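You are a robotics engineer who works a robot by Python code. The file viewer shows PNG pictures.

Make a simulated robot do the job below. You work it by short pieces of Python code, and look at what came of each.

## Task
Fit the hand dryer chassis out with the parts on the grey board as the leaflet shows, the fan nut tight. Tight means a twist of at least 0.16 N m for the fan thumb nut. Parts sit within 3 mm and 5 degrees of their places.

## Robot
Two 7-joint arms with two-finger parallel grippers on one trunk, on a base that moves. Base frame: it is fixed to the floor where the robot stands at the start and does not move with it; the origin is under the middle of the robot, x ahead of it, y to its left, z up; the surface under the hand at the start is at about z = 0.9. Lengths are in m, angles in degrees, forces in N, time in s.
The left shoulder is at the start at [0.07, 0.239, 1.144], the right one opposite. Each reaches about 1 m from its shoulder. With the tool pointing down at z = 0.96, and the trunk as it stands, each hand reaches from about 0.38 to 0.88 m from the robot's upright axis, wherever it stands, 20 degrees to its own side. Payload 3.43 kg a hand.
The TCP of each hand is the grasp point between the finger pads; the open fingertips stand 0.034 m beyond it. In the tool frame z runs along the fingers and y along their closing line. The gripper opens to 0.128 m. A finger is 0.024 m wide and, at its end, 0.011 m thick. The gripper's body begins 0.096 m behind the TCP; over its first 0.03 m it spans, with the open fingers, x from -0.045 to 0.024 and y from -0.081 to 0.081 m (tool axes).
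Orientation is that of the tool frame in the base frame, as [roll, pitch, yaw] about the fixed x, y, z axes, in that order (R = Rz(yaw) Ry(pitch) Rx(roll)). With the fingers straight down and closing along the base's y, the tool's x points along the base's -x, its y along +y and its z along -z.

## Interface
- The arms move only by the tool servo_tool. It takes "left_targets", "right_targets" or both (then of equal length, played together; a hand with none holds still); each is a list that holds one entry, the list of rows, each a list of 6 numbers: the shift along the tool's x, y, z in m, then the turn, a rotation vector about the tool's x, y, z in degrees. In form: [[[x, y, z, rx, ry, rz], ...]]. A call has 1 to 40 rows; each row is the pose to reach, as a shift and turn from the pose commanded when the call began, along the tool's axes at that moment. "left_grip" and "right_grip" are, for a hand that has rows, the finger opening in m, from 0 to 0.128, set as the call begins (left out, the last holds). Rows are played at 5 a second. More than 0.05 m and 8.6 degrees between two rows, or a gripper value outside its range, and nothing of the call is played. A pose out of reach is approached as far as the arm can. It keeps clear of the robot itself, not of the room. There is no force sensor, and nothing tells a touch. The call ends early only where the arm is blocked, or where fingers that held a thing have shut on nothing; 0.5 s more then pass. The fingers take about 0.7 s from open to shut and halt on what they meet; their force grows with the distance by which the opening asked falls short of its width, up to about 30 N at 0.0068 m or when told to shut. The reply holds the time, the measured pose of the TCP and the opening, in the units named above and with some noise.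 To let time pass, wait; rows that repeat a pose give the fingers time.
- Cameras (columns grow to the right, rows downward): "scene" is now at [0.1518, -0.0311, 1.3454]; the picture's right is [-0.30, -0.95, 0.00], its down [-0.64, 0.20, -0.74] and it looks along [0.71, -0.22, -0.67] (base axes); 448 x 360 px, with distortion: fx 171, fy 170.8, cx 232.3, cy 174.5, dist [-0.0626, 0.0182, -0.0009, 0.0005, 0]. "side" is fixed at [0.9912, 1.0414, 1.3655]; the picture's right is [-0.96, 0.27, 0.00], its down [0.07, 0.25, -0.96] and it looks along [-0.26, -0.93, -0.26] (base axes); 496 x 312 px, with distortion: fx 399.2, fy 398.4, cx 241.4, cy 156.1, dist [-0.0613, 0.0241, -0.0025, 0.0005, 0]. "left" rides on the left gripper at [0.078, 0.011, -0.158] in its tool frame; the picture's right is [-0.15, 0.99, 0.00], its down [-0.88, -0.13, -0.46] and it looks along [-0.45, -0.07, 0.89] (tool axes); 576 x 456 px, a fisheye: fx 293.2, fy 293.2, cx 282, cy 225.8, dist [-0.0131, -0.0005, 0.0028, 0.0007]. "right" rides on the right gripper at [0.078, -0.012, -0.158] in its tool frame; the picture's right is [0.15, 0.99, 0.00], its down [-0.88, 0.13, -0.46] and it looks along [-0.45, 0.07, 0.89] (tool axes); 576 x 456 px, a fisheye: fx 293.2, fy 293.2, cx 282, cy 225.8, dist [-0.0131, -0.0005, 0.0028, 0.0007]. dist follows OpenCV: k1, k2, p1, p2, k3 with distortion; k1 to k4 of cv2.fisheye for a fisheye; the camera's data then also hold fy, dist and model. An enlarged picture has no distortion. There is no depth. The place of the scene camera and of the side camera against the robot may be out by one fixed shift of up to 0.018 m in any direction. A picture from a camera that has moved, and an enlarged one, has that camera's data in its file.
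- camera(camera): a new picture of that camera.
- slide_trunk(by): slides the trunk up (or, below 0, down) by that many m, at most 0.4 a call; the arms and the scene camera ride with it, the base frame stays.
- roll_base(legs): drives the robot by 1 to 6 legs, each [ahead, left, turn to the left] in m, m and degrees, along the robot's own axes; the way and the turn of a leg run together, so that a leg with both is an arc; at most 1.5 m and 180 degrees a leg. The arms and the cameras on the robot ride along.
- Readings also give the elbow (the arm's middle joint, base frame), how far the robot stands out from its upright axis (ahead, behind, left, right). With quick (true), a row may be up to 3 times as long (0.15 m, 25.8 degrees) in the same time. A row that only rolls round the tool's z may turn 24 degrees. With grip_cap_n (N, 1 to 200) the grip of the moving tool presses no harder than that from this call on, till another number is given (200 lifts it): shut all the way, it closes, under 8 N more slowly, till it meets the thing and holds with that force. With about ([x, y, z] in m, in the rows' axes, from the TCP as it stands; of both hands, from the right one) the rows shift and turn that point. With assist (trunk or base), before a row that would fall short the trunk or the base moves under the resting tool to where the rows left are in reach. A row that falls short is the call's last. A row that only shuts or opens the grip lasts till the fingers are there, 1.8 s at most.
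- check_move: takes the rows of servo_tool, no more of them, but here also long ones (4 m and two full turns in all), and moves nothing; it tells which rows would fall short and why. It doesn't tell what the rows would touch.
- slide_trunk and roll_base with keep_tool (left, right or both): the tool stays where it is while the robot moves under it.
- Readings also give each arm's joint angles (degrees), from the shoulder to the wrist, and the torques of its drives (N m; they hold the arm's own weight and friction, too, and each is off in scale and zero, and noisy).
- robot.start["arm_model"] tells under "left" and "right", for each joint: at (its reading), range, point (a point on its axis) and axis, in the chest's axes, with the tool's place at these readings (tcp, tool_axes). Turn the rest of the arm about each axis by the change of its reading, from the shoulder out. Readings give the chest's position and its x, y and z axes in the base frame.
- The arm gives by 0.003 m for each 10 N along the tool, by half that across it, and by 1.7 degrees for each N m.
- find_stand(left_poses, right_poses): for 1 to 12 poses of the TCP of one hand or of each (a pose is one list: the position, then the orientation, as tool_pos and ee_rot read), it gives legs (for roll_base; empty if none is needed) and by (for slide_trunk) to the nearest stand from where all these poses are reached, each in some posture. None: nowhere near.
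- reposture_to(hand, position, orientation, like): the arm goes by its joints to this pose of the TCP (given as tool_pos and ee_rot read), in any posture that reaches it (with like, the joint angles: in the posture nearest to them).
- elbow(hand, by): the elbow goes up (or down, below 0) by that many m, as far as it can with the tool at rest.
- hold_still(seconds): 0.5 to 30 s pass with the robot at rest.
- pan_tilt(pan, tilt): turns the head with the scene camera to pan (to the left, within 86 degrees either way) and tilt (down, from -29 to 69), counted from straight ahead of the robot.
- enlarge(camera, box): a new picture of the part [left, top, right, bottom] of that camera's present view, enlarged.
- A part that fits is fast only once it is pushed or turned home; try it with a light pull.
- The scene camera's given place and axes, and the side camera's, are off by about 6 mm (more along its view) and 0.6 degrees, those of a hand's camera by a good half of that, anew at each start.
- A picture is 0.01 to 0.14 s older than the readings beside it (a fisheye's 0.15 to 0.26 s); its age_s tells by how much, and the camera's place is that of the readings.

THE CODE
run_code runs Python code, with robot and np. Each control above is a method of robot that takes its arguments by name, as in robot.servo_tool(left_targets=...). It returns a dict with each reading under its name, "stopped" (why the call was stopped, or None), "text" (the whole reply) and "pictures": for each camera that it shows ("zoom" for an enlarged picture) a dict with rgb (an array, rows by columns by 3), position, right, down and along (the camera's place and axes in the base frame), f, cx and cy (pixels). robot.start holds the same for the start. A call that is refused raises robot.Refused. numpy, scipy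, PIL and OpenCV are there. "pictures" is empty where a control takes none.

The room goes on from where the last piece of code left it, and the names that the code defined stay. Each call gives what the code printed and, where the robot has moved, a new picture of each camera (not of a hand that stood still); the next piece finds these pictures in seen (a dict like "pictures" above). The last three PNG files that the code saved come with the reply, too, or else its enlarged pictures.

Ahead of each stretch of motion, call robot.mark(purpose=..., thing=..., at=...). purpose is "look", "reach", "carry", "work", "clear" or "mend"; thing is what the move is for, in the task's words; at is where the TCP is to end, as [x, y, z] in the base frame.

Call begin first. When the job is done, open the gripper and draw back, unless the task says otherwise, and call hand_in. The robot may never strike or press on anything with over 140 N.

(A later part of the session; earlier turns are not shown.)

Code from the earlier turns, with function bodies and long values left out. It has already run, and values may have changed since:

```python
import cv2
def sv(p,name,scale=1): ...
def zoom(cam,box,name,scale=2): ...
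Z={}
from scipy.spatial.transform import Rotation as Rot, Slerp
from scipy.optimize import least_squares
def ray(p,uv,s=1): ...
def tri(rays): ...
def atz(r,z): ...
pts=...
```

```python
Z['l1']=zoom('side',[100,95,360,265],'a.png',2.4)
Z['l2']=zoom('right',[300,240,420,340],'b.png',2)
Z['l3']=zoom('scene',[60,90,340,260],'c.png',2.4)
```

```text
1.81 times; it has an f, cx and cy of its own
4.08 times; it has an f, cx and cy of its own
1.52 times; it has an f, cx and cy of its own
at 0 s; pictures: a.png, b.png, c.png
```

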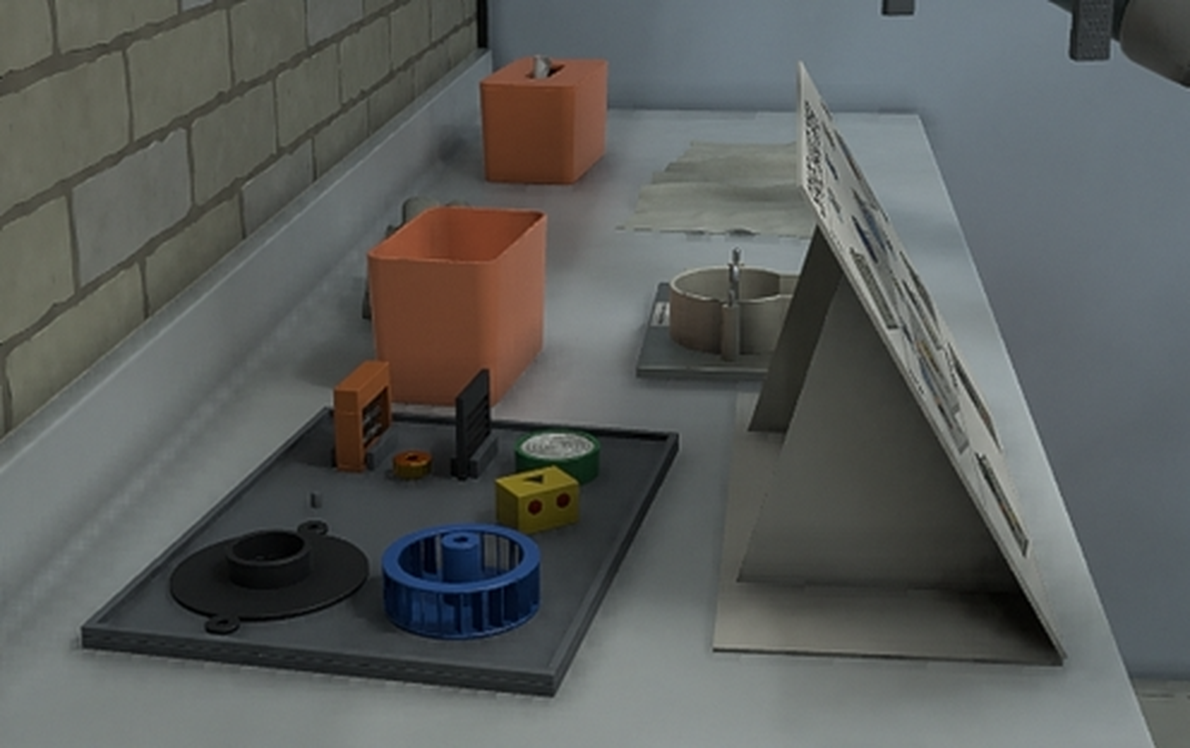

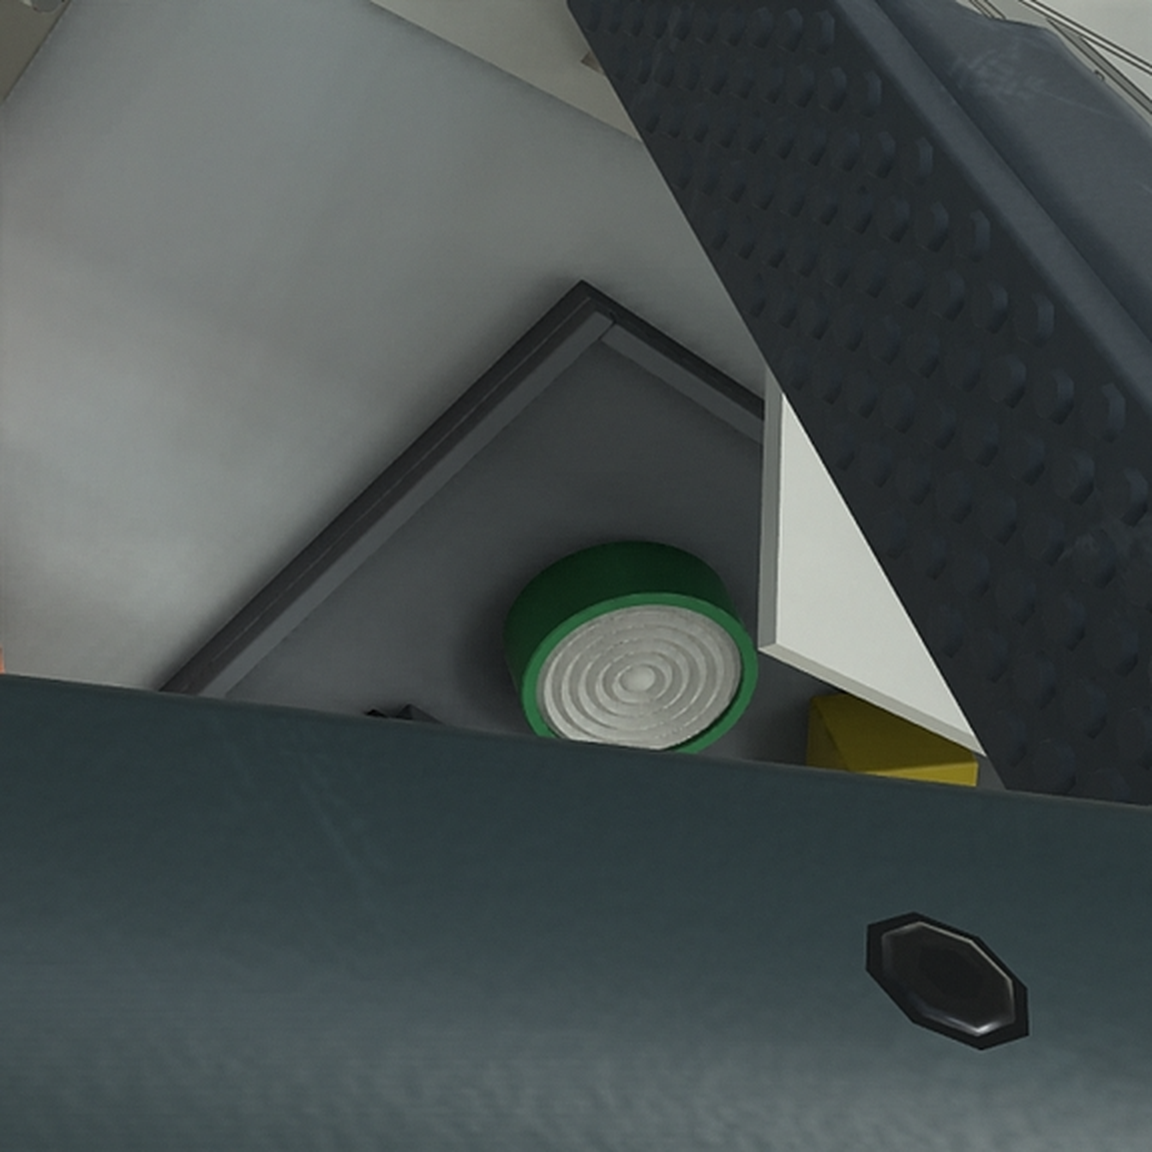

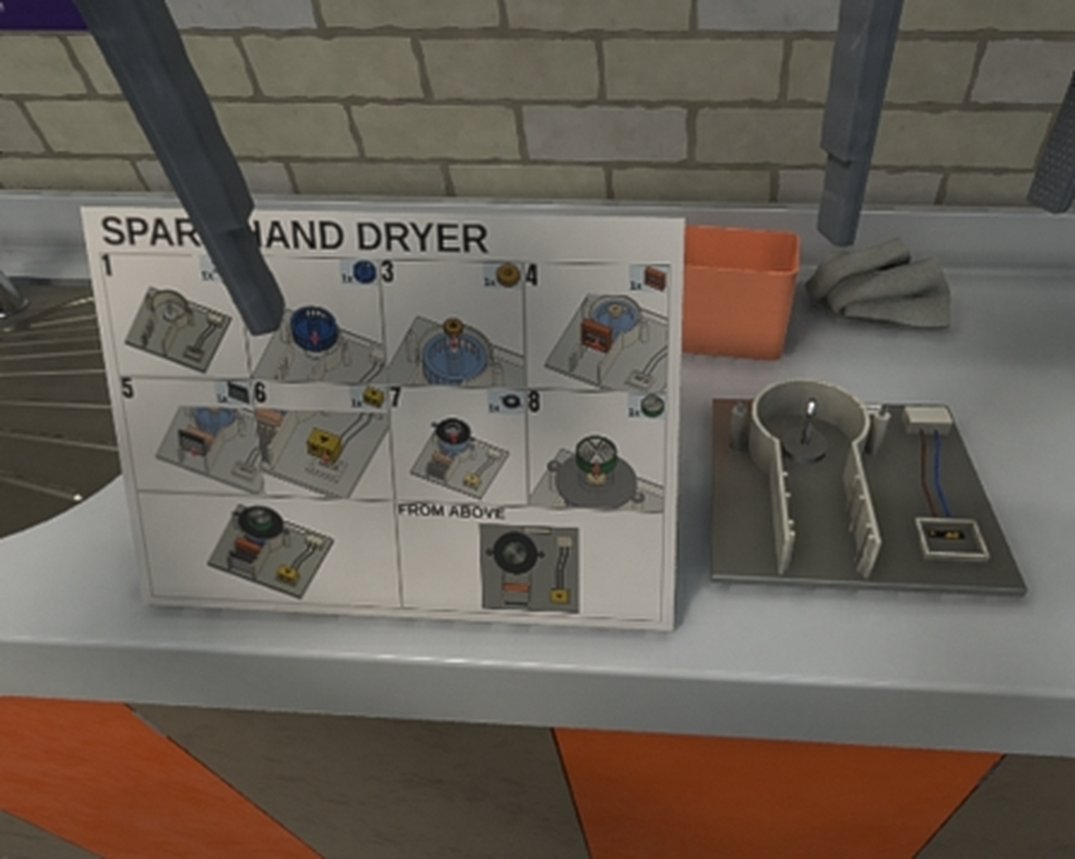

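```python
print('leaf TR',tri([ray(Z['l1'],(801,62),2.4),ray(Z['l3'],(685,219),2.4),ray(Z['l2'],(776,644),2)]))
print('leaf TL',tri([ray(Z['l1'],(802,185),2.4),ray(Z['l3'],(81,207),2.4)]))
print('leaf BL',tri([ray(Z['l1'],(1066,655),2.4),ray(Z['l3'],(143,602),2.4)]))
print('bin near right top',tri([ray(Z['l1'],(546,211),2.4),ray(Z['l3'],(797,272),2.4)]))
print('filter',tri([ray(Z['s1'],(908,405),2.4),ray(Z['l2'],(640,679),2)]))
for n,uv in [('stand back L',(714,650)),('board NL',(553,695)),('board FL',(82,647)),('board NR',(678,447)),('bin NL',(497,408)),('bin FL',(377,400)),('bin NR',(543,350))]:
    print(n,atz(ray(Z['l1'],uv,2.4),0.908))
zb=0.914
for n,k,uv,h in [('fan','s3',(510,520),0),('nut','s1',(412,495),0),('heater','s1',(200,494),0),('grille','s1',(583,522),0),('sensor','s1',(838,662),0),('cover','s2',(450,400),0.003),('ear1','s2',(291,553),0.004),('ear2','s2',(597,230),0.004)]:
    print(n,atz(ray(Z[k],uv,2.4),zb+h))
```

```text
leaf TR (array([ 0.5307, -0.1655,  1.171 ]), array([0.003 , 0.0041, 0.0046]))
leaf TL (array([0.677 , 0.2291, 1.1713]), array([0.0019, 0.0019]))
leaf BL (array([0.5376, 0.2815, 0.9134]), array([0.0006, 0.0006]))
bin near right top (array([ 0.6861, -0.3412,  1.0276]), array([0.002, 0.002]))
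filter (array([ 0.7449, -0.0495,  0.9329]), array([0.0009, 0.0009]))
stand back L [0.7176 0.2133 0.908 ]
board NL [0.8146 0.2376 0.908 ]
board FL [1.0551 0.1139 0.908 ]
board NR [ 0.6469 -0.0894  0.908 ]
bin NL [ 0.7576 -0.2073  0.908 ]
bin FL [ 0.8447 -0.2511  0.908 ]
bin NR [ 0.6918 -0.3397  0.908 ]
fan [0.8438 0.1302 0.914 ]
nut [ 0.8424 -0.0772  0.914 ]
heater [ 0.8836 -0.0894  0.914 ]
grille [ 0.8116 -0.0536  0.914 ]
sensor [0.7774 0.028  0.914 ]
cover [0.9493 0.0712 0.917 ]
ear1 [0.9789 0.1257 0.918 ]
ear2 [0.9177 0.0062 0.918 ]
at 0 s; pictures: none, as the robot has not moved
```

```python
Z['o1']=zoom('side',[0,0,300,188],'a.png',2)
sv(robot.start['pictures']['scene'],'b.png',2.4)
Z['o2']=zoom('side',[250,0,496,200],'c.png',2.4)
print(robot.check_move(right_targets=[[[-0.1,0,0.2,0,0,20]]]))
P=[[0.844,0.13,0.97],[0.842,-0.077,0.95],[0.87,-0.12,0.99],[0.777,0.028,0.96],[0.949,0.071,0.955],[0.745,-0.05,0.955],[0.539,-0.295,0.98],[0.397,-0.36,0.96],[0.403,-0.245,0.99]]
print(robot.find_stand(left_poses=[p+[180,0,159.5] for p in P]))
print(robot.find_stand(right_poses=[p+[180,0,159.5] for p in P]))
```

```text
1.61 times; it has an f, cx and cy of its own
1.52 times; it has an f, cx and cy of its own
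{'stopped': None, 'text': 'every row is in reach', 'every row is in reach': '', 'pictures': {}}
{'stopped': None, 'text': 'legs: [[0.075, 0.0, 0.0], [0.0, 0.0, -60.0]]\nby: 0.0', 'legs': [[0.075, 0.0, 0.0], [0.0, 0.0, -60.0]], 'by': 0.0, 'pictures': {}}
{'stopped': None, 'text': 'legs: [[0.15, 0.225, 0.0], [0.0, 0.0, 30.0]]\nby: 0.0', 'legs': [[0.15, 0.225, 0.0], [0.0, 0.0, 30.0]], 'by': 0.0, 'pictures': {}}
at 0 s; pictures: scene, side, a.png, b.png, c.png
```

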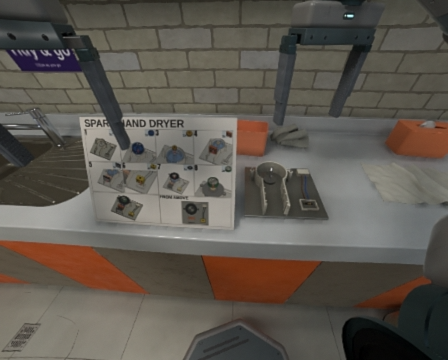

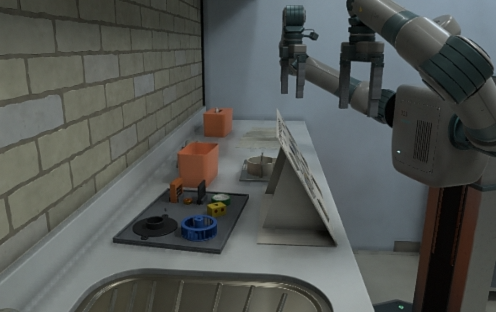

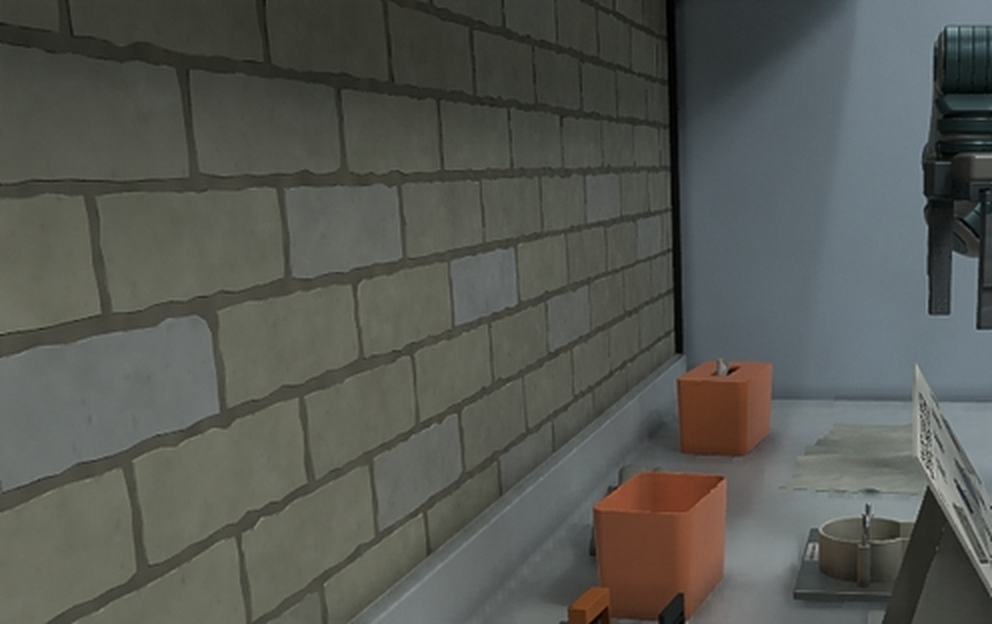

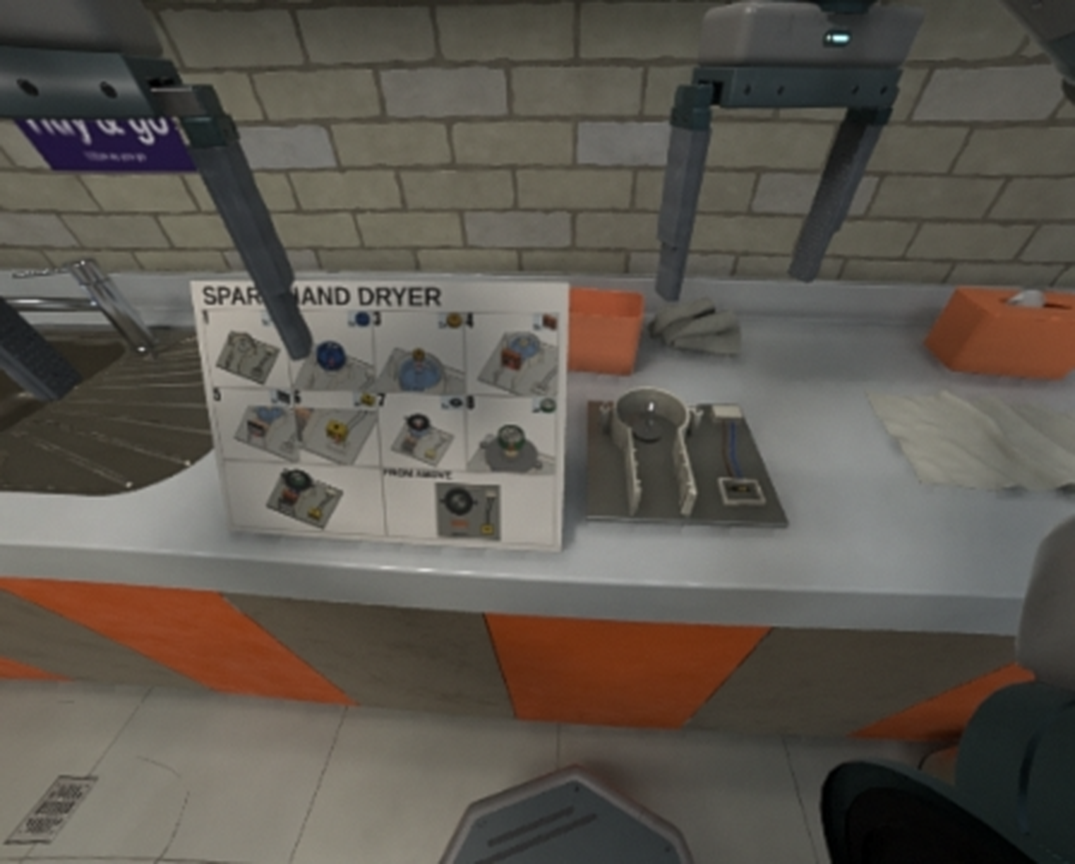

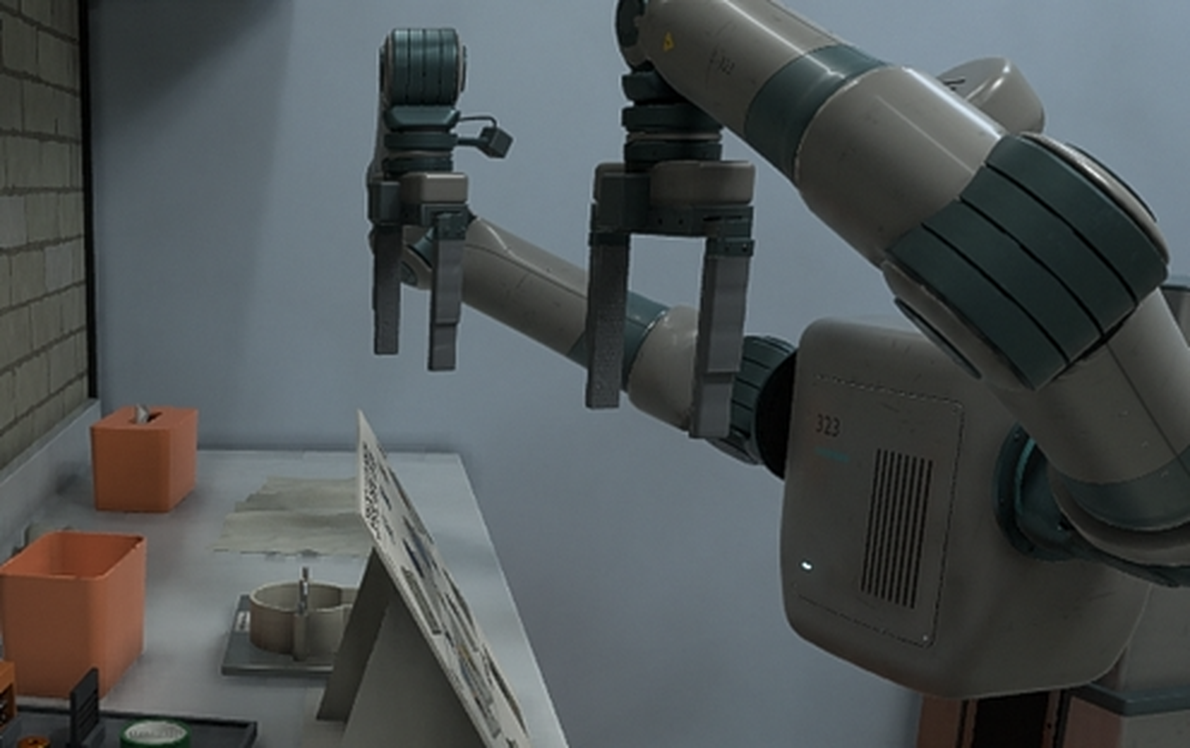

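```python
def rayd(p,uv,s=1):
    u=(uv[0]+.5)/s-.5; v=(uv[1]+.5)/s-.5
    if 'dist' not in p: return ray(p,uv,s)
    K=np.array([[p['f'],0,p['cx']],[0,p['fy'],p['cy']],[0,0,1.]])
    q=np.array([[[u,v]]],float)
    x=(cv2.fisheye.undistortPoints(q,K,np.array(p['dist'])) if p['model']=='fisheye' else cv2.undistortPoints(q,K,np.array(p['dist'])))[0,0]
    d=np.array(p['right'])*x[0]+np.array(p['down'])*x[1]+np.array(p['along'])
    return np.array(p['position']),d/np.linalg.norm(d)
TH=np.radians(-20.5); Nn=np.array([np.cos(TH),np.sin(TH),0]); Tt=np.array([-np.sin(TH),np.cos(TH),0]); Zz=np.array([0,0,1.])
RC=np.array([Nn,Tt,Zz]).T
def nt(x): return RC.T@np.array(x)
def W(n,t,z): return RC@np.array([n,t,z])
ps=robot.start['pictures']['scene']
for n,uv,z in [('cab floor',(515,717),0),('cab floor',(683,727),0),('cab floor',(355,705),0),('edge',(560,574),.9),('edge',(900,588),.9),('wall',(800,282),.95),('upstand',(800,312),.9),('base tip',(575,767),0.25),('base tip',(575,767),0.3)]:
    print(n,nt(atz(rayd(ps,uv,2.4),z)))
pl=robot.start['pictures']['left'];pr=robot.start['pictures']['right']
print(tri([rayd(ps,(575,767),2.4),rayd(pl,(213,82)),rayd(pr,(337,70))]))
print(tri([rayd(pl,(268,72)),rayd(pr,(393,88))]))
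robot.mark(purpose='look',thing='room above the grey board',at=list(robot.start['right_tool_pos']))
r=robot.pan_tilt(pan=-17,tilt=10); print(r['text'])
r=robot.camera(camera='scene'); Z['up']=r['pictures']['scene']; sv(Z['up'],'a.png',2.4)
```

```text
cab floor [0.4123 0.1578 0.    ]
cab floor [ 0.4124 -0.3023  0.    ]
cab floor [0.4082 0.6132 0.    ]
edge [0.382  0.0346 0.9   ]
edge [ 0.3803 -0.356   0.9   ]
wall [ 1.1166 -0.5018  0.95  ]
upstand [ 1.0604 -0.4988  0.9   ]
base tip [ 0.2818 -0.0041  0.25  ]
base tip [ 0.2759 -0.0028  0.3   ]
(array([ 0.2634, -0.1102,  0.2665]), array([0.0091, 0.0157, 0.0127]))
(array([0.2775, 0.0952, 0.3202]), array([0.0058, 0.0058]))
clock: 1.4
left_tool_pos: [0.4238, 0.1245, 1.2278]
left_ee_rot: [179.9, 0.0, -179.9]
left_grip_width: 0.128
left_joint angles: [115.5, 30.5, -67.0, 111.9, 126.4, -112.1, 93.4]
left_joint torques: [20.49, -1.07, 6.72, -4.2, -0.09, 0.04, -0.04]
left_elbow: [0.4118, 0.4316, 1.3231]
right_tool_pos: [0.4339, -0.2934, 1.2227]
right_ee_rot: [179.9, -0.1, -180.0]
right_grip_width: 0.1279
right_joint angles: [121.8, 53.0, -77.1, 113.4, -54.2, 115.1, -109.1]
right_joint torques: [18.12, -6.89, 5.56, -5.98, -0.11, 0.0, 0.0]
right_elbow: [0.3098, -0.5632, 1.301]
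trunk travel left (down, up): [-0.624, 0.316]
robot x, y, heading: [0.0022, 0.0004, 0.1]
stands out: [0.505, 0.299, 0.508, 0.641]
chest position: [0.0035, -0.0003, 1.1431]
chest axes: [[1.0, 0.0, -0.0035], [0.0, 1.0, 0.0007], [0.0035, -0.0007, 1.0]]
head pan, tilt: [-16.9, 10.0]
at 1 s; pictures: scene, side, a.png
```

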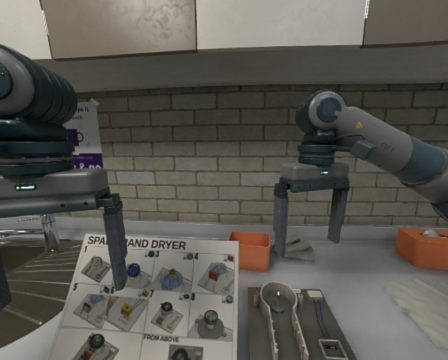

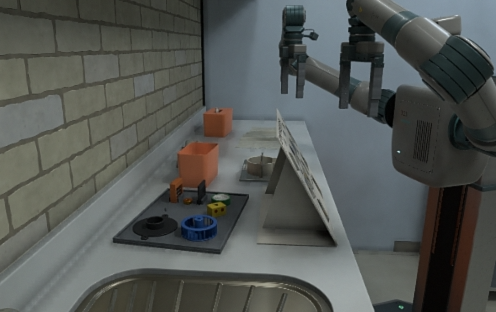

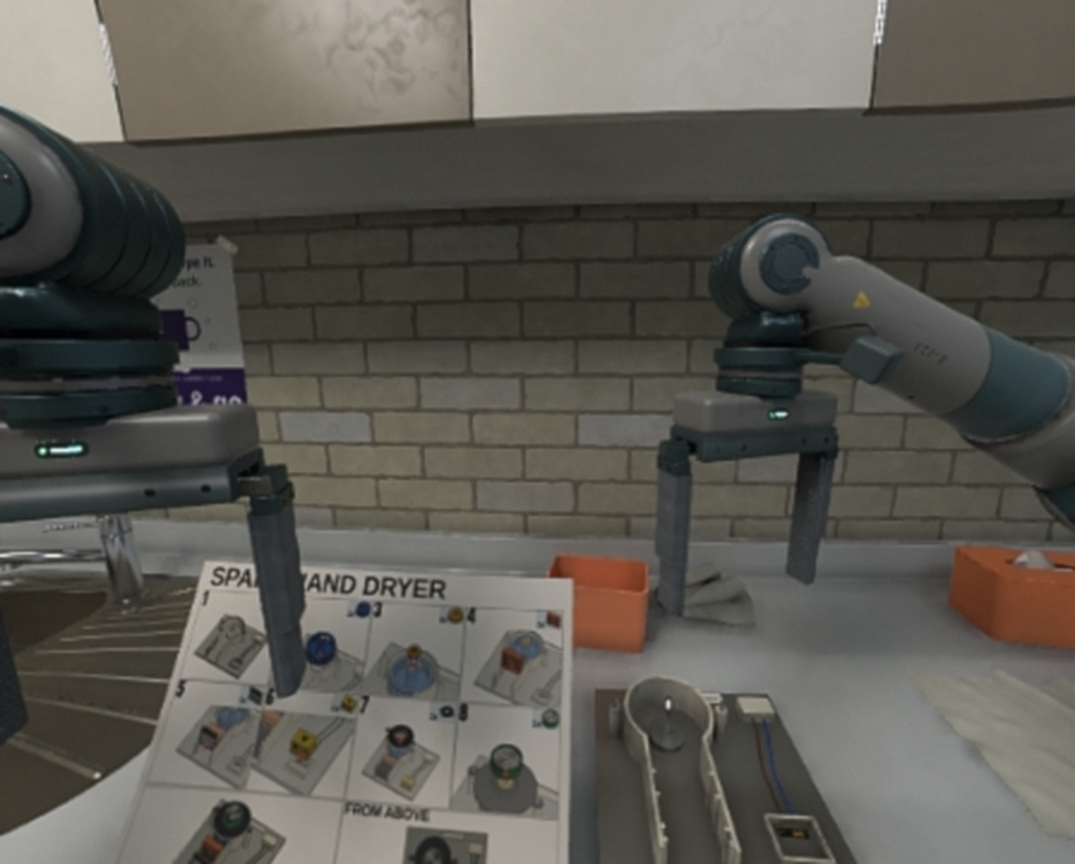

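```python
def atn(r,n):
    o,d=r; return o+d*(n-o@Nn)/(d@Nn)
b=atn(rayd(Z['up'],(560,205),2.4),1.07); print('cab bottom',nt(b), 'front',nt(atz(rayd(Z['up'],(560,118),2.4),b[2])))
AM=robot.start['arm_model']
def fk(h,q):
    m=AM[h]; R=np.eye(3); t=np.zeros(3); P=[]
    for i in range(7):
        a=np.array(m['axis'][i]);a=a/np.linalg.norm(a);p=np.array(m['point'][i])
        P.append(R@p+t)
        Ri=Rot.from_rotvec(a*np.radians(q[i]-m['at'][i])).as_matrix()
        t=t+R@(p-Ri@p); R=R@Ri
    return R@np.array(m['tcp'])+t,R@np.array(m['tool_axes']).T,np.array(P)
def Rdown(yaw): return Rot.from_euler('xyz',[180,0,yaw],degrees=True).as_matrix()
def ik(h,pos,R,chest,hd,q0,ez=None):
    Rc=Rot.from_euler('z',hd,degrees=True).as_matrix(); lo,hi=np.array(AM[h]['range']).T
    def f(q):
        p,Rt,P=fk(h,q)
        e=[(Rc@p+chest-pos)*100,Rot.from_matrix(R.T@Rc@Rt).as_rotvec()*30,(q-q0)*0.0005]
        if ez is not None: e.append([(P[3][2]+chest[2]-ez)*2])
        return np.concatenate(e)
    s=least_squares(f,np.clip(q0,lo+.1,hi-.1),bounds=(lo,hi)); p,Rt,P=fk(h,s.x)
    return s.x,np.linalg.norm(s.fun[:6]),P@Rc.T+chest
edge=np.array([W(0.555,t,1.171) for t in np.linspace(0.03,0.455,44)])
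def clear(P):
    a=np.concatenate([np.linspace(P[1],P[3],20),np.linspace(P[3],P[5],20)])
    return np.linalg.norm(a[:,None]-edge[None],axis=2).min()
poses={'fan':([0.844,0.13,0.965],159.5),'shaft':([0.539,-0.295,0.97],159.5),'nut':([0.842,-0.077,0.95],159.5),'heater':([0.87,-0.12,0.99],243),'hslot':([0.45,-0.262,0.99],249.5),'gslot':([0.41,-0.247,0.99],249.5),'sensor':([0.777,0.028,0.96],159.5),'socket':([0.397,-0.36,0.96],159.5),'cover':([0.949,0.071,0.955],155),'filter':([0.745,-0.05,0.955],159.5)}
for bn,bt,hd,zc in [(0.08,0.0,-45,1.40),(0.08,0.03,-45,1.40),(0.08,0.03,-45,1.43)]:
    print(bn,bt,hd,zc); chest=W(bn,bt,zc)
    for k,(p,y) in poses.items():
        q,e,P=ik('left',np.array(p),Rdown(y),chest,hd,np.array([70,50,-50,80,100,-60,60.]))
        print(' ',k,q.round(0),round(e,3),'elbow',nt(P[3]),'clr %.3f'%clear(P))
```

```text
cab bottom [1.07   0.0787 1.6976] front [0.738  0.0593 1.6976]
0.08 0.0 -45 1.4
  fan [ 46.  84. -73.  91.  85. -64.  32.] 0.0 elbow [0.4727 0.5489 1.3522] clr 0.121
  shaft [ 60.  34. -81. 109.  64. -90.  98.] 0.0 elbow [0.6244 0.25   1.2185] clr 0.071
  nut [ 56.  61. -73.  84.  76. -75.  47.] 0.0 elbow [0.5708 0.4366 1.279 ] clr 0.107
  heater [ 60.  56. -68.  77.  75. -83. 127.] 0.0 elbow [0.5945 0.3995 1.2767] clr 0.113
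  hslot [  27.   23.  -45.  122.   42. -115.  172.] 4.578 elbow [0.4863 0.2378 1.0518] clr 0.038
  gslot [  21.   22.  -44.  127.   37. -115.  172.] 6.105 elbow [0.451  0.2441 1.0301] clr 0.076
  sensor [ 48.  77. -72. 103.  75. -69.  52.] 0.0 elbow [0.5005 0.5238 1.3233] clr 0.104
  socket [ 59.  16. -86. 108.  60. -94. 114.] 0.0 elbow [0.6064 0.1221 1.1875] clr 0.027
  cover [ 54.  67. -70.  62.  84. -73.  14.] 0.0 elbow [0.55   0.469  1.2951] clr 0.117
  filter [ 50.  69. -73. 105.  71. -75.  62.] 0.0 elbow [0.5356 0.4827 1.2905] clr 0.095
0.08 0.03 -45 1.4
  fan [ 47.  82. -72.  93.  82. -65.  36.] 0.0 elbow [0.4809 0.5723 1.3445] clr 0.123
  shaft [ 61.  30. -82. 106.  65. -90.  98.] 0.0 elbow [0.6281 0.2498 1.2192] clr 0.072
  nut [ 57.  59. -74.  84.  75. -76.  50.] 0.0 elbow [0.5808 0.4496 1.2738] clr 0.105
  heater [ 60.  53. -69.  77.  74. -84. 130.] 0.0 elbow [0.6031 0.4111 1.2723] clr 0.112
  hslot [  29.   19.  -46.  118.   40. -115.  172.] 4.723 elbow [0.4886 0.2362 1.0506] clr 0.038
  gslot [  23.   18.  -46.  123.   36. -115.  172.] 6.277 elbow [0.4534 0.2417 1.0283] clr 0.075
  sensor [ 49.  74. -72. 104.  74. -71.  55.] 0.0 elbow [0.5128 0.5408 1.312 ] clr 0.102
  socket [ 60.  13. -87. 103.  61. -93. 113.] 0.0 elbow [0.6032 0.1232 1.1936] clr 0.029
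  cover [ 55.  66. -70.  65.  83. -73.  18.] 0.0 elbow [0.5554 0.492  1.2929] clr 0.119
  filter [ 52.  65. -73. 106.  70. -77.  65.] 0.0 elbow [0.5487 0.4944 1.2802] clr 0.093
0.08 0.03 -45 1.43
  fan [ 45.  80. -73.  90.  82. -62.  36.] 0.0 elbow [0.4868 0.5657 1.3611] clr 0.129
  shaft [ 59.  30. -82. 103.  62. -88.  97.] 0.0 elbow [0.62   0.2494 1.2326] clr 0.072
  nut [ 55.  57. -75.  81.  74. -73.  49.] 0.0 elbow [0.5808 0.4421 1.2911] clr 0.120
  heater [ 58.  52. -69.  74.  73. -81. 129.] 0.0 elbow [0.6014 0.4048 1.289 ] clr 0.127
  hslot [  27.   18.  -47.  116.   37. -115.  172.] 3.041 elbow [0.4742 0.2321 1.0707] clr 0.047
  gslot [  22.   16.  -47.  121.   32. -115.  172.] 4.51 elbow [0.4398 0.2376 1.0506] clr 0.084
  sensor [ 47.  73. -74. 102.  72. -68.  55.] 0.0 elbow [0.5158 0.5344 1.3293] clr 0.111
  socket [ 58.  12. -87. 100.  58. -91. 111.] 0.0 elbow [0.5929 0.1263 1.2051] clr 0.033
  cover [ 53.  64. -71.  62.  83. -70.  17.] 0.0 elbow [0.5584 0.4825 1.3089] clr 0.131
  filter [ 50.  64. -74. 103.  68. -74.  64.] 0.0 elbow [0.5488 0.4884 1.2976] clr 0.103
at 1 s; pictures: none, as the robot has not moved
```

```python
for h,bn,bt,hd,zc in [('left',0.08,0.0,-45,1.44),('left',0.08,-0.08,-35,1.44),('left',0.08,-0.03,-40,1.44),('right',0.08,0.25,5,1.42)]:
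    print(h,bn,bt,hd,zc); chest=W(bn,bt,zc)
    for k,(p,y) in poses.items():
      for ez in [1.36,1.48]:
        q,e,P=ik(h,np.array(p),Rdown(y),chest,hd,np.array([80,50,-90,90,100,-60,60.]) if h=='left' else np.array([80,50,-90,90,-80,60,-60.]),ez)
        print(' ',k,q.round(0),round(e,3),'elbow',nt(P[3]),'clr %.3f'%clear(P))
```

```text
left 0.08 0.0 -45 1.44
  fan [ 34.  80. -63.  87.  82. -62.  31.] 0.0 elbow [0.4764 0.5416 1.3645] clr 0.126
  fan [ 101.   76. -147.   87.   97.  -45.   31.] 0.001 elbow [0.5236 0.5136 1.4378] clr 0.159
  shaft [  80.   30. -115.  106.   72.  -65.  106.] 0.0 elbow [0.6612 0.2091 1.3595] clr 0.108
  shaft [  99.   16. -145.  106.   83.  -37.  114.] 0.0 elbow [0.6593 0.107  1.4779] clr 0.130
  nut [  73.   59. -105.   80.   86.  -59.   48.] 0.0 elbow [0.5979 0.4143 1.3599] clr 0.174
  nut [  95.   50. -147.   80.  108.  -39.   45.] 0.001 elbow [0.6365 0.3558 1.4401] clr 0.222
  heater [ 74.  55. -98.  74.  87. -67. 128.] 0.0 elbow [0.6141 0.3859 1.3601] clr 0.194
  heater [  98.   45. -147.   74.  117.  -44.  122.] 0.001 elbow [0.6481 0.3236 1.4574] clr 0.261
  hslot [  24.   21.  -46.  119.   37. -115.  172.] 2.349 elbow [0.4681 0.2312 1.0788] clr 0.050
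  hslot [  24.   21.  -46.  119.   37. -115.  172.] 2.35 elbow [0.4682 0.2312 1.0788] clr 0.050
  gslot [  19.   20.  -46.  124.   33. -115.  172.] 3.767 elbow [0.4339 0.2373 1.06  ] clr 0.087
  gslot [  19.   20.  -46.  124.   33. -115.  172.] 3.767 elbow [0.4339 0.2373 1.06  ] clr 0.087
  sensor [ 55.  75. -87. 100.  75. -62.  53.] 0.0 elbow [0.5145 0.5118 1.3614] clr 0.122
  sensor [ 100.   67. -147.  100.   85.  -43.   57.] 0.001 elbow [0.567  0.4695 1.4455] clr 0.152
  socket [  81.   10. -120.  104.   72.  -63.  125.] 0.0 elbow [0.641  0.0612 1.3593] clr 0.145
  socket [  98.   -6. -145.  104.   84.  -34.  133.] 0.0 elbow [ 0.5995 -0.0406  1.4775] clr 0.213
  cover [  70.   64. -103.   57.  100.  -59.   11.] 0.0 elbow [0.5749 0.4474 1.3595] clr 0.173
  cover [  90.   57. -147.   57.  130.  -45.    3.] 0.003 elbow [0.6096 0.4081 1.4135] clr 0.219
  filter [  68.   67. -101.  102.   73.  -61.   65.] 0.0 elbow [0.5621 0.4636 1.3601] clr 0.132
  filter [  98.   57. -147.  102.   83.  -40.   70.] 0.001 elbow [0.612  0.4054 1.4499] clr 0.156
left 0.08 -0.08 -35 1.44
  fan [ 63.  70. -92.  73.  89. -62.  18.] 0.0 elbow [0.453  0.477  1.3607] clr 0.118
  fan [  96.   63. -147.   73.  114.  -43.   13.] 0.001 elbow [0.5047 0.4429 1.4375] clr 0.155
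  shaft [  80.   29. -115.  106.   72.  -65.   98.] 0.0 elbow [0.6188 0.2136 1.3595] clr 0.101
  shaft [  99.   14. -145.  106.   83.  -37.  106.] 0.0 elbow [0.6314 0.1122 1.4779] clr 0.128
  nut [  76.   50. -110.   69.   92.  -59.   35.] 0.0 elbow [0.5607 0.3615 1.3595] clr 0.159
  nut [  93.   41. -147.   69.  119.  -41.   28.] 0.002 elbow [0.5973 0.3088 1.4294] clr 0.204
  heater [  77.   45. -103.   62.   92.  -66.  116.] 0.0 elbow [0.5787 0.3303 1.3599] clr 0.181
  heater [  95.   36. -147.   63.  127.  -47.  108.] 0.002 elbow [0.6108 0.2744 1.4429] clr 0.241
  hslot [  30.   24.  -53.  121.   42. -115.  172.] 0.462 elbow [0.4516 0.2235 1.1004] clr 0.064
  hslot [  30.   24.  -53.  121.   42. -115.  172.] 0.462 elbow [0.4516 0.2235 1.1004] clr 0.064
  gslot [  25.   24.  -53.  126.   39. -115.  172.] 2.011 elbow [0.4213 0.2315 1.0823] clr 0.095
  gslot [  25.   24.  -53.  126.   39. -115.  172.] 2.011 elbow [0.4213 0.2315 1.0823] clr 0.095
  sensor [ 67.  67. -97.  90.  80. -62.  40.] 0.0 elbow [0.472  0.4621 1.3604] clr 0.111
  sensor [  98.   58. -147.   90.   97.  -41.   40.] 0.001 elbow [0.5282 0.4178 1.4491] clr 0.146
  socket [  81.    9. -121.  108.   70.  -63.  120.] 0.0 elbow [0.6209 0.0713 1.3593] clr 0.140
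  socket [  98.   -7. -145.  108.   79.  -34.  131.] 0.0 elbow [ 0.5953 -0.0377  1.4773] clr 0.212
  cover [  78.   45. -132.   33.  131.  -58.  -12.] 0.001 elbow [0.5734 0.3371 1.3524] clr 0.168
  cover [  81.   43. -147.   33.  147.  -55.  -16.] 0.012 elbow [0.5819 0.325  1.3625] clr 0.178
  filter [  72.   60. -105.   94.   78.  -61.   52.] 0.0 elbow [0.5118 0.4248 1.36  ] clr 0.118
  filter [  98.   50. -147.   94.   93.  -39.   54.] 0.001 elbow [0.5654 0.3681 1.4521] clr 0.149
left 0.08 -0.03 -40 1.44
  fan [ 53.  76. -82.  82.  85. -62.  26.] 0.0 elbow [0.4657 0.5196 1.3618] clr 0.121
  fan [  99.   69. -147.   82.  104.  -43.   25.] 0.001 elbow [0.5172 0.487  1.441 ] clr 0.159
  shaft [  80.   28. -115.  105.   72.  -65.  102.] 0.0 elbow [0.6427 0.2118 1.3595] clr 0.105
  shaft [  99.   13. -145.  105.   84.  -37.  110.] 0.0 elbow [0.6455 0.11   1.4779] clr 0.129
  nut [  75.   54. -108.   75.   88.  -59.   43.] 0.0 elbow [0.5822 0.3949 1.3597] clr 0.168
  nut [  94.   44. -147.   75.  113.  -40.   38.] 0.001 elbow [0.6198 0.3377 1.4365] clr 0.215
  heater [  76.   50. -101.   69.   89.  -67.  123.] 0.0 elbow [0.5989 0.3651 1.36  ] clr 0.188
  heater [  96.   40. -147.   69.  121.  -45.  116.] 0.001 elbow [0.6318 0.3042 1.4522] clr 0.253
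  hslot [  27.   21.  -50.  119.   39. -115.  172.] 1.59 elbow [0.4619 0.2284 1.0879] clr 0.055
  hslot [  27.   21.  -50.  119.   39. -115.  172.] 1.59 elbow [0.4619 0.2284 1.0879] clr 0.055
  gslot [  22.   21.  -50.  124.   35. -115.  172.] 3.085 elbow [0.4296 0.2351 1.069 ] clr 0.090
  gslot [  22.   21.  -50.  124.   35. -115.  172.] 3.085 elbow [0.4297 0.2352 1.0691] clr 0.090
  sensor [ 63.  71. -94.  96.  77. -62.  48.] 0.0 elbow [0.4974 0.4947 1.3606] clr 0.118
  sensor [  99.   62. -147.   96.   90.  -41.   51.] 0.001 elbow [0.5522 0.4496 1.449 ] clr 0.150
  socket [  81.    8. -120.  105.   72.  -63.  123.] 0.0 elbow [0.6303 0.0668 1.3593] clr 0.142
  socket [  98.   -8. -145.  105.   83.  -34.  131.] 0.0 elbow [ 0.5943 -0.0374  1.4775] clr 0.212
  cover [  74.   57. -112.   49.  108.  -58.    4.] 0.0 elbow [0.5706 0.4124 1.3585] clr 0.171
  cover [  87.   50. -147.   49.  136.  -48.   -4.] 0.005 elbow [0.5979 0.379  1.3987] clr 0.206
  filter [  71.   63. -104.   98.   75.  -61.   60.] 0.0 elbow [0.5419 0.4501 1.36  ] clr 0.126
  filter [  98.   52. -147.   98.   88.  -39.   64.] 0.001 elbow [0.5933 0.3909 1.4522] clr 0.154
right 0.08 0.25 5 1.42
  fan [  83.   20. -115.   74.  -88.   62. -100.] 0.0 elbow [0.6621 0.1303 1.3594] clr 0.182
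  fan [  97.    9. -147.   74.  -58.   41. -108.] 0.002 elbow [0.6473 0.2042 1.4447] clr 0.188
  shaft [  70.   90. -109.  119. -111.   57. -119.] 0.001 elbow [ 0.4487 -0.3132  1.4009] clr 0.134
  shaft [  56.   90.  -96.  119. -111.   57. -119.] 0.002 elbow [ 0.4488 -0.3132  1.4011] clr 0.134
  nut [  82.   40. -115.   78.  -90.   59. -116.] 0.0 elbow [ 0.659  -0.0217  1.3594] clr 0.204
  nut [  96.   30. -147.   78.  -66.   40. -122.] 0.002 elbow [0.6713 0.0449 1.4348] clr 0.233
  heater [ 101.   36. -147.   92.  -98.   39. -172.] 8.13 elbow [0.665  0.0009 1.4662] clr 0.213
  heater [ 101.   36. -147.   92.  -98.   39. -172.] 8.13 elbow [0.665  0.0009 1.4663] clr 0.213
  hslot [  93.   87. -147.  140. -141.   64. -172.] 6.298 elbow [ 0.4614 -0.3057  1.3961] clr 0.102
  hslot [  93.   87. -147.  140. -141.   64. -172.] 6.298 elbow [ 0.4614 -0.3057  1.3961] clr 0.102
  gslot [ -24.  106.  -41.  140. -142.   40. -172.] 0.01 elbow [ 0.4784 -0.2873  1.4987] clr 0.155
  gslot [ -24.  106.  -41.  140. -142.   40. -172.] 0.002 elbow [ 0.4785 -0.2873  1.4989] clr 0.155
  sensor [  82.   37. -114.   93.  -99.   62.  -94.] 0.0 elbow [0.6639 0.0074 1.3597] clr 0.163
  sensor [  99.   24. -147.   93.  -80.   37.  -95.] 0.001 elbow [0.6689 0.0941 1.461 ] clr 0.165
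  socket [ 101.  118. -137.  123. -117.   63. -141.] 0.0 elbow [ 0.2532 -0.3624  1.3618] clr 0.237
  socket [  38.  105.  -98.  123. -120.   36. -121.] 0.0 elbow [ 0.3776 -0.3407  1.4781] clr 0.237
  cover [  84.    9. -136.   39.  -54.   58. -129.] 0.001 elbow [0.6436 0.2013 1.3545] clr 0.196
  cover [  86.    7. -147.   39.  -41.   54. -132.] 0.009 elbow [0.64   0.2161 1.3667] clr 0.205
  filter [  81.   47. -114.  100. -102.   61.  -97.] 0.0 elbow [ 0.646  -0.0707  1.3597] clr 0.156
  filter [ 100.   35. -147.  100.  -89.   38.  -94.] 0.001 elbow [0.6671 0.0087 1.4553] clr 0.162
at 1 s; pictures: none, as the robot has not moved
```

```python
for uv in [(337,70),(393,88),(437,55),(302,27)]:
    x=atz(rayd(pr,uv),0.29); print('R',x,np.hypot(*x[:2]))
for uv in [(213,82),(268,72),(306,37),(165,48)]:
    x=atz(rayd(pl,uv),0.29); print('L',x,np.hypot(*x[:2]))
def projd(p,X):
    X=np.atleast_2d(X)-np.array(p['position']); C=np.stack([X@p['right'],X@p['down'],X@p['along']],1)
    x=C[:,:2]/C[:,2:]
    if 'dist' not in p: return x*p['f']+[p['cx'],p['cy']]
    K=np.array([[p['f'],0,p['cx']],[0,p['fy'],p['cy']],[0,0,1.]])
    if p['model']=='fisheye': return cv2.fisheye.distortPoints(x[None].copy(),K,np.array(p['dist']))[0]
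    return cv2.projectPoints(C,np.zeros(3),np.zeros(3),K,np.array(p['dist']))[0][:,0]
def look(cam,X,half,raw=None):
    if raw is None: raw=robot.camera(camera=cam)['pictures'][cam]
    X=np.array(X,float); uv=projd(raw,X)[0]; h=half*raw['f']/np.linalg.norm(X-raw['position'])
    H,Wd=raw['rgb'].shape[:2]; a=1 if cam in('left','right') else Wd/H
    box=[int(max(0,round(uv[0]-h*a))),int(max(0,round(uv[1]-h))),int(min(Wd,round(uv[0]+h*a))),int(min(H,round(uv[1]+h)))]
    r=robot.enlarge(camera=cam,box=box); p=r['pictures']['zoom']; p['cam']=cam; return p
Z['r0a']=look('right',W(0.608,-0.088,0.95),0.085); sv(Z['r0a'],'a.png',2)
Z['r0b']=look('right',W(0.5,-0.088,0.95),0.07); sv(Z['r0b'],'b.png',2)
Z['r0c']=look('right',W(0.497,-0.2,0.92),0.07)
Z['cab']=zoom('left',[150,20,330,150],'c.png',1.5)
r=robot.camera(camera='left'); print(r.keys(), r['text'])
for i in range(4): p=robot.camera(camera='left')['pictures']['left']; print(p['position'],p['along'])
```

```text
R [ 0.2533 -0.1175  0.29  ] 0.279264649855079
R [0.2693 0.1064 0.29  ] 0.28953591246713933
R [0.0794 0.2661 0.29  ] 0.27772297857156053
R [ 0.1141 -0.2668  0.29  ] 0.29019601575776194
L [ 0.2796 -0.1103  0.29  ] 0.300561129450651
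L [0.2814 0.0943 0.29  ] 0.2968257745188578
L [0.1671 0.2485 0.29  ] 0.29945764645728457
L [ 0.0972 -0.2712  0.29  ] 0.28807979408865936
2.44 times; it has an f, cx and cy of its own
dict_keys(['stopped', 'text', 'taken', 'pictures']) taken
[0.348  0.1355 1.3862] [ 0.4494 -0.066  -0.8909]
[0.348  0.1355 1.3862] [ 0.4494 -0.066  -0.8909]
[0.348  0.1355 1.3862] [ 0.4494 -0.066  -0.8909]
[0.348  0.1355 1.3862] [ 0.4494 -0.066  -0.8909]
at 1 s; pictures: a.png, b.png, c.png
```

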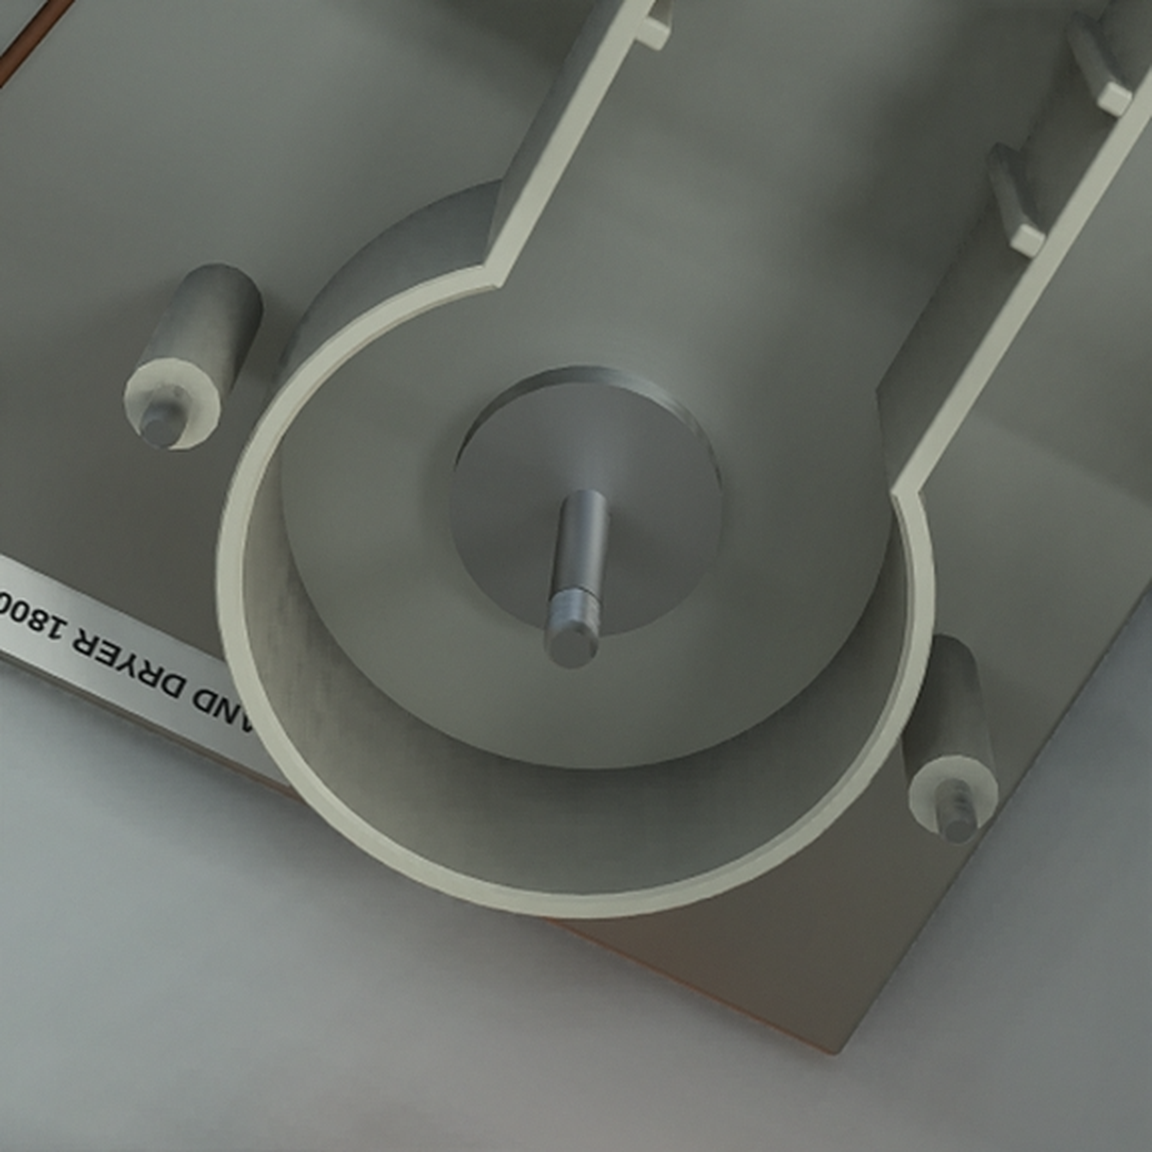

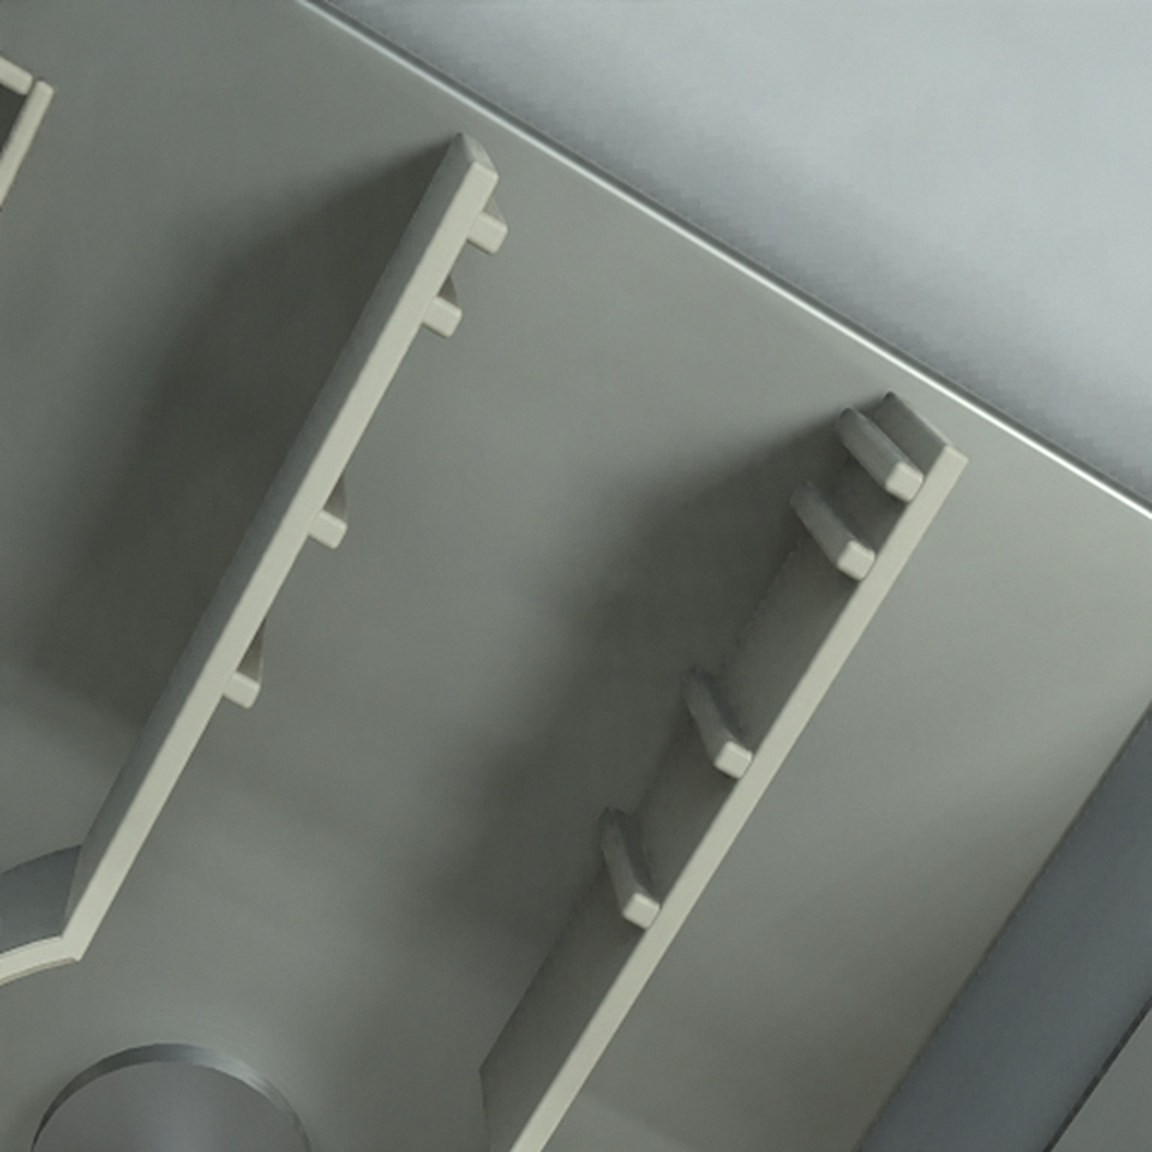

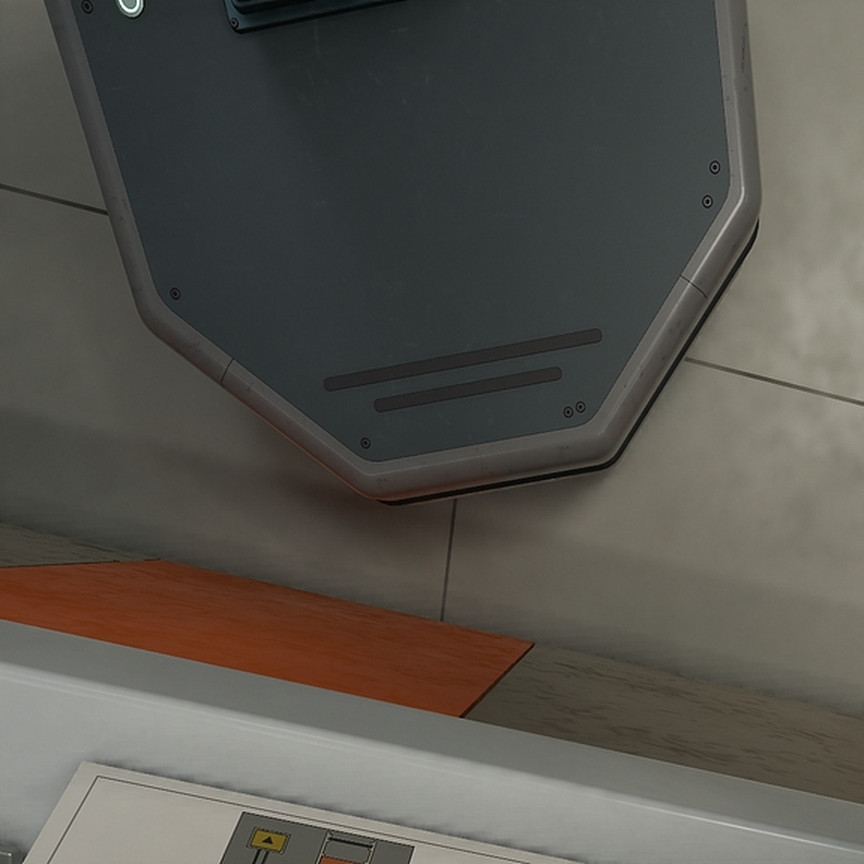

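```python
print('door',nt(tri([ray(Z['cab'],(533,643),1.5),rayd(ps,(515,717),2.4)])[0]))
robot.mark(purpose='reach',thing='fan on the grey board',at=[0.44,-0.234,1.228])
r=robot.slide_trunk(by=0.27,keep_tool='both'); print(r['text'])
```

```text
door [0.4087 0.1482 0.0594]
clock: 5.8
left_tool_pos: [0.4233, 0.1238, 1.2273]
left_ee_rot: [179.9, 0.0, -179.9]
left_grip_width: 0.128
left_joint angles: [90.9, 35.1, -80.8, 133.5, 97.2, -96.6, 98.8]
left_joint torques: [20.24, 1.1, 6.57, -1.1, -0.11, 0.02, -0.1]
left_elbow: [0.437, 0.4594, 1.4214]
right_tool_pos: [0.4339, -0.2938, 1.2224]
right_ee_rot: [-180.0, -0.1, -180.0]
right_grip_width: 0.1279
right_joint angles: [96.9, 62.0, -89.0, 134.6, -82.8, 92.7, -107.3]
right_joint torques: [17.04, -2.13, 6.44, -2.87, -0.15, -0.08, 0.06]
right_elbow: [0.2969, -0.6022, 1.4412]
trunk travel left (down, up): [-0.894, 0.046]
robot x, y, heading: [0.0022, 0.0004, 0.1]
stands out: [0.515, 0.299, 0.531, 0.672]
chest position: [0.0049, -0.0012, 1.4112]
chest axes: [[1.0, 0.0, -0.0035], [0.0, 1.0, 0.0007], [0.0035, -0.0007, 1.0]]
head pan, tilt: [-16.9, 9.9]
at 6 s; pictures: scene, side
```

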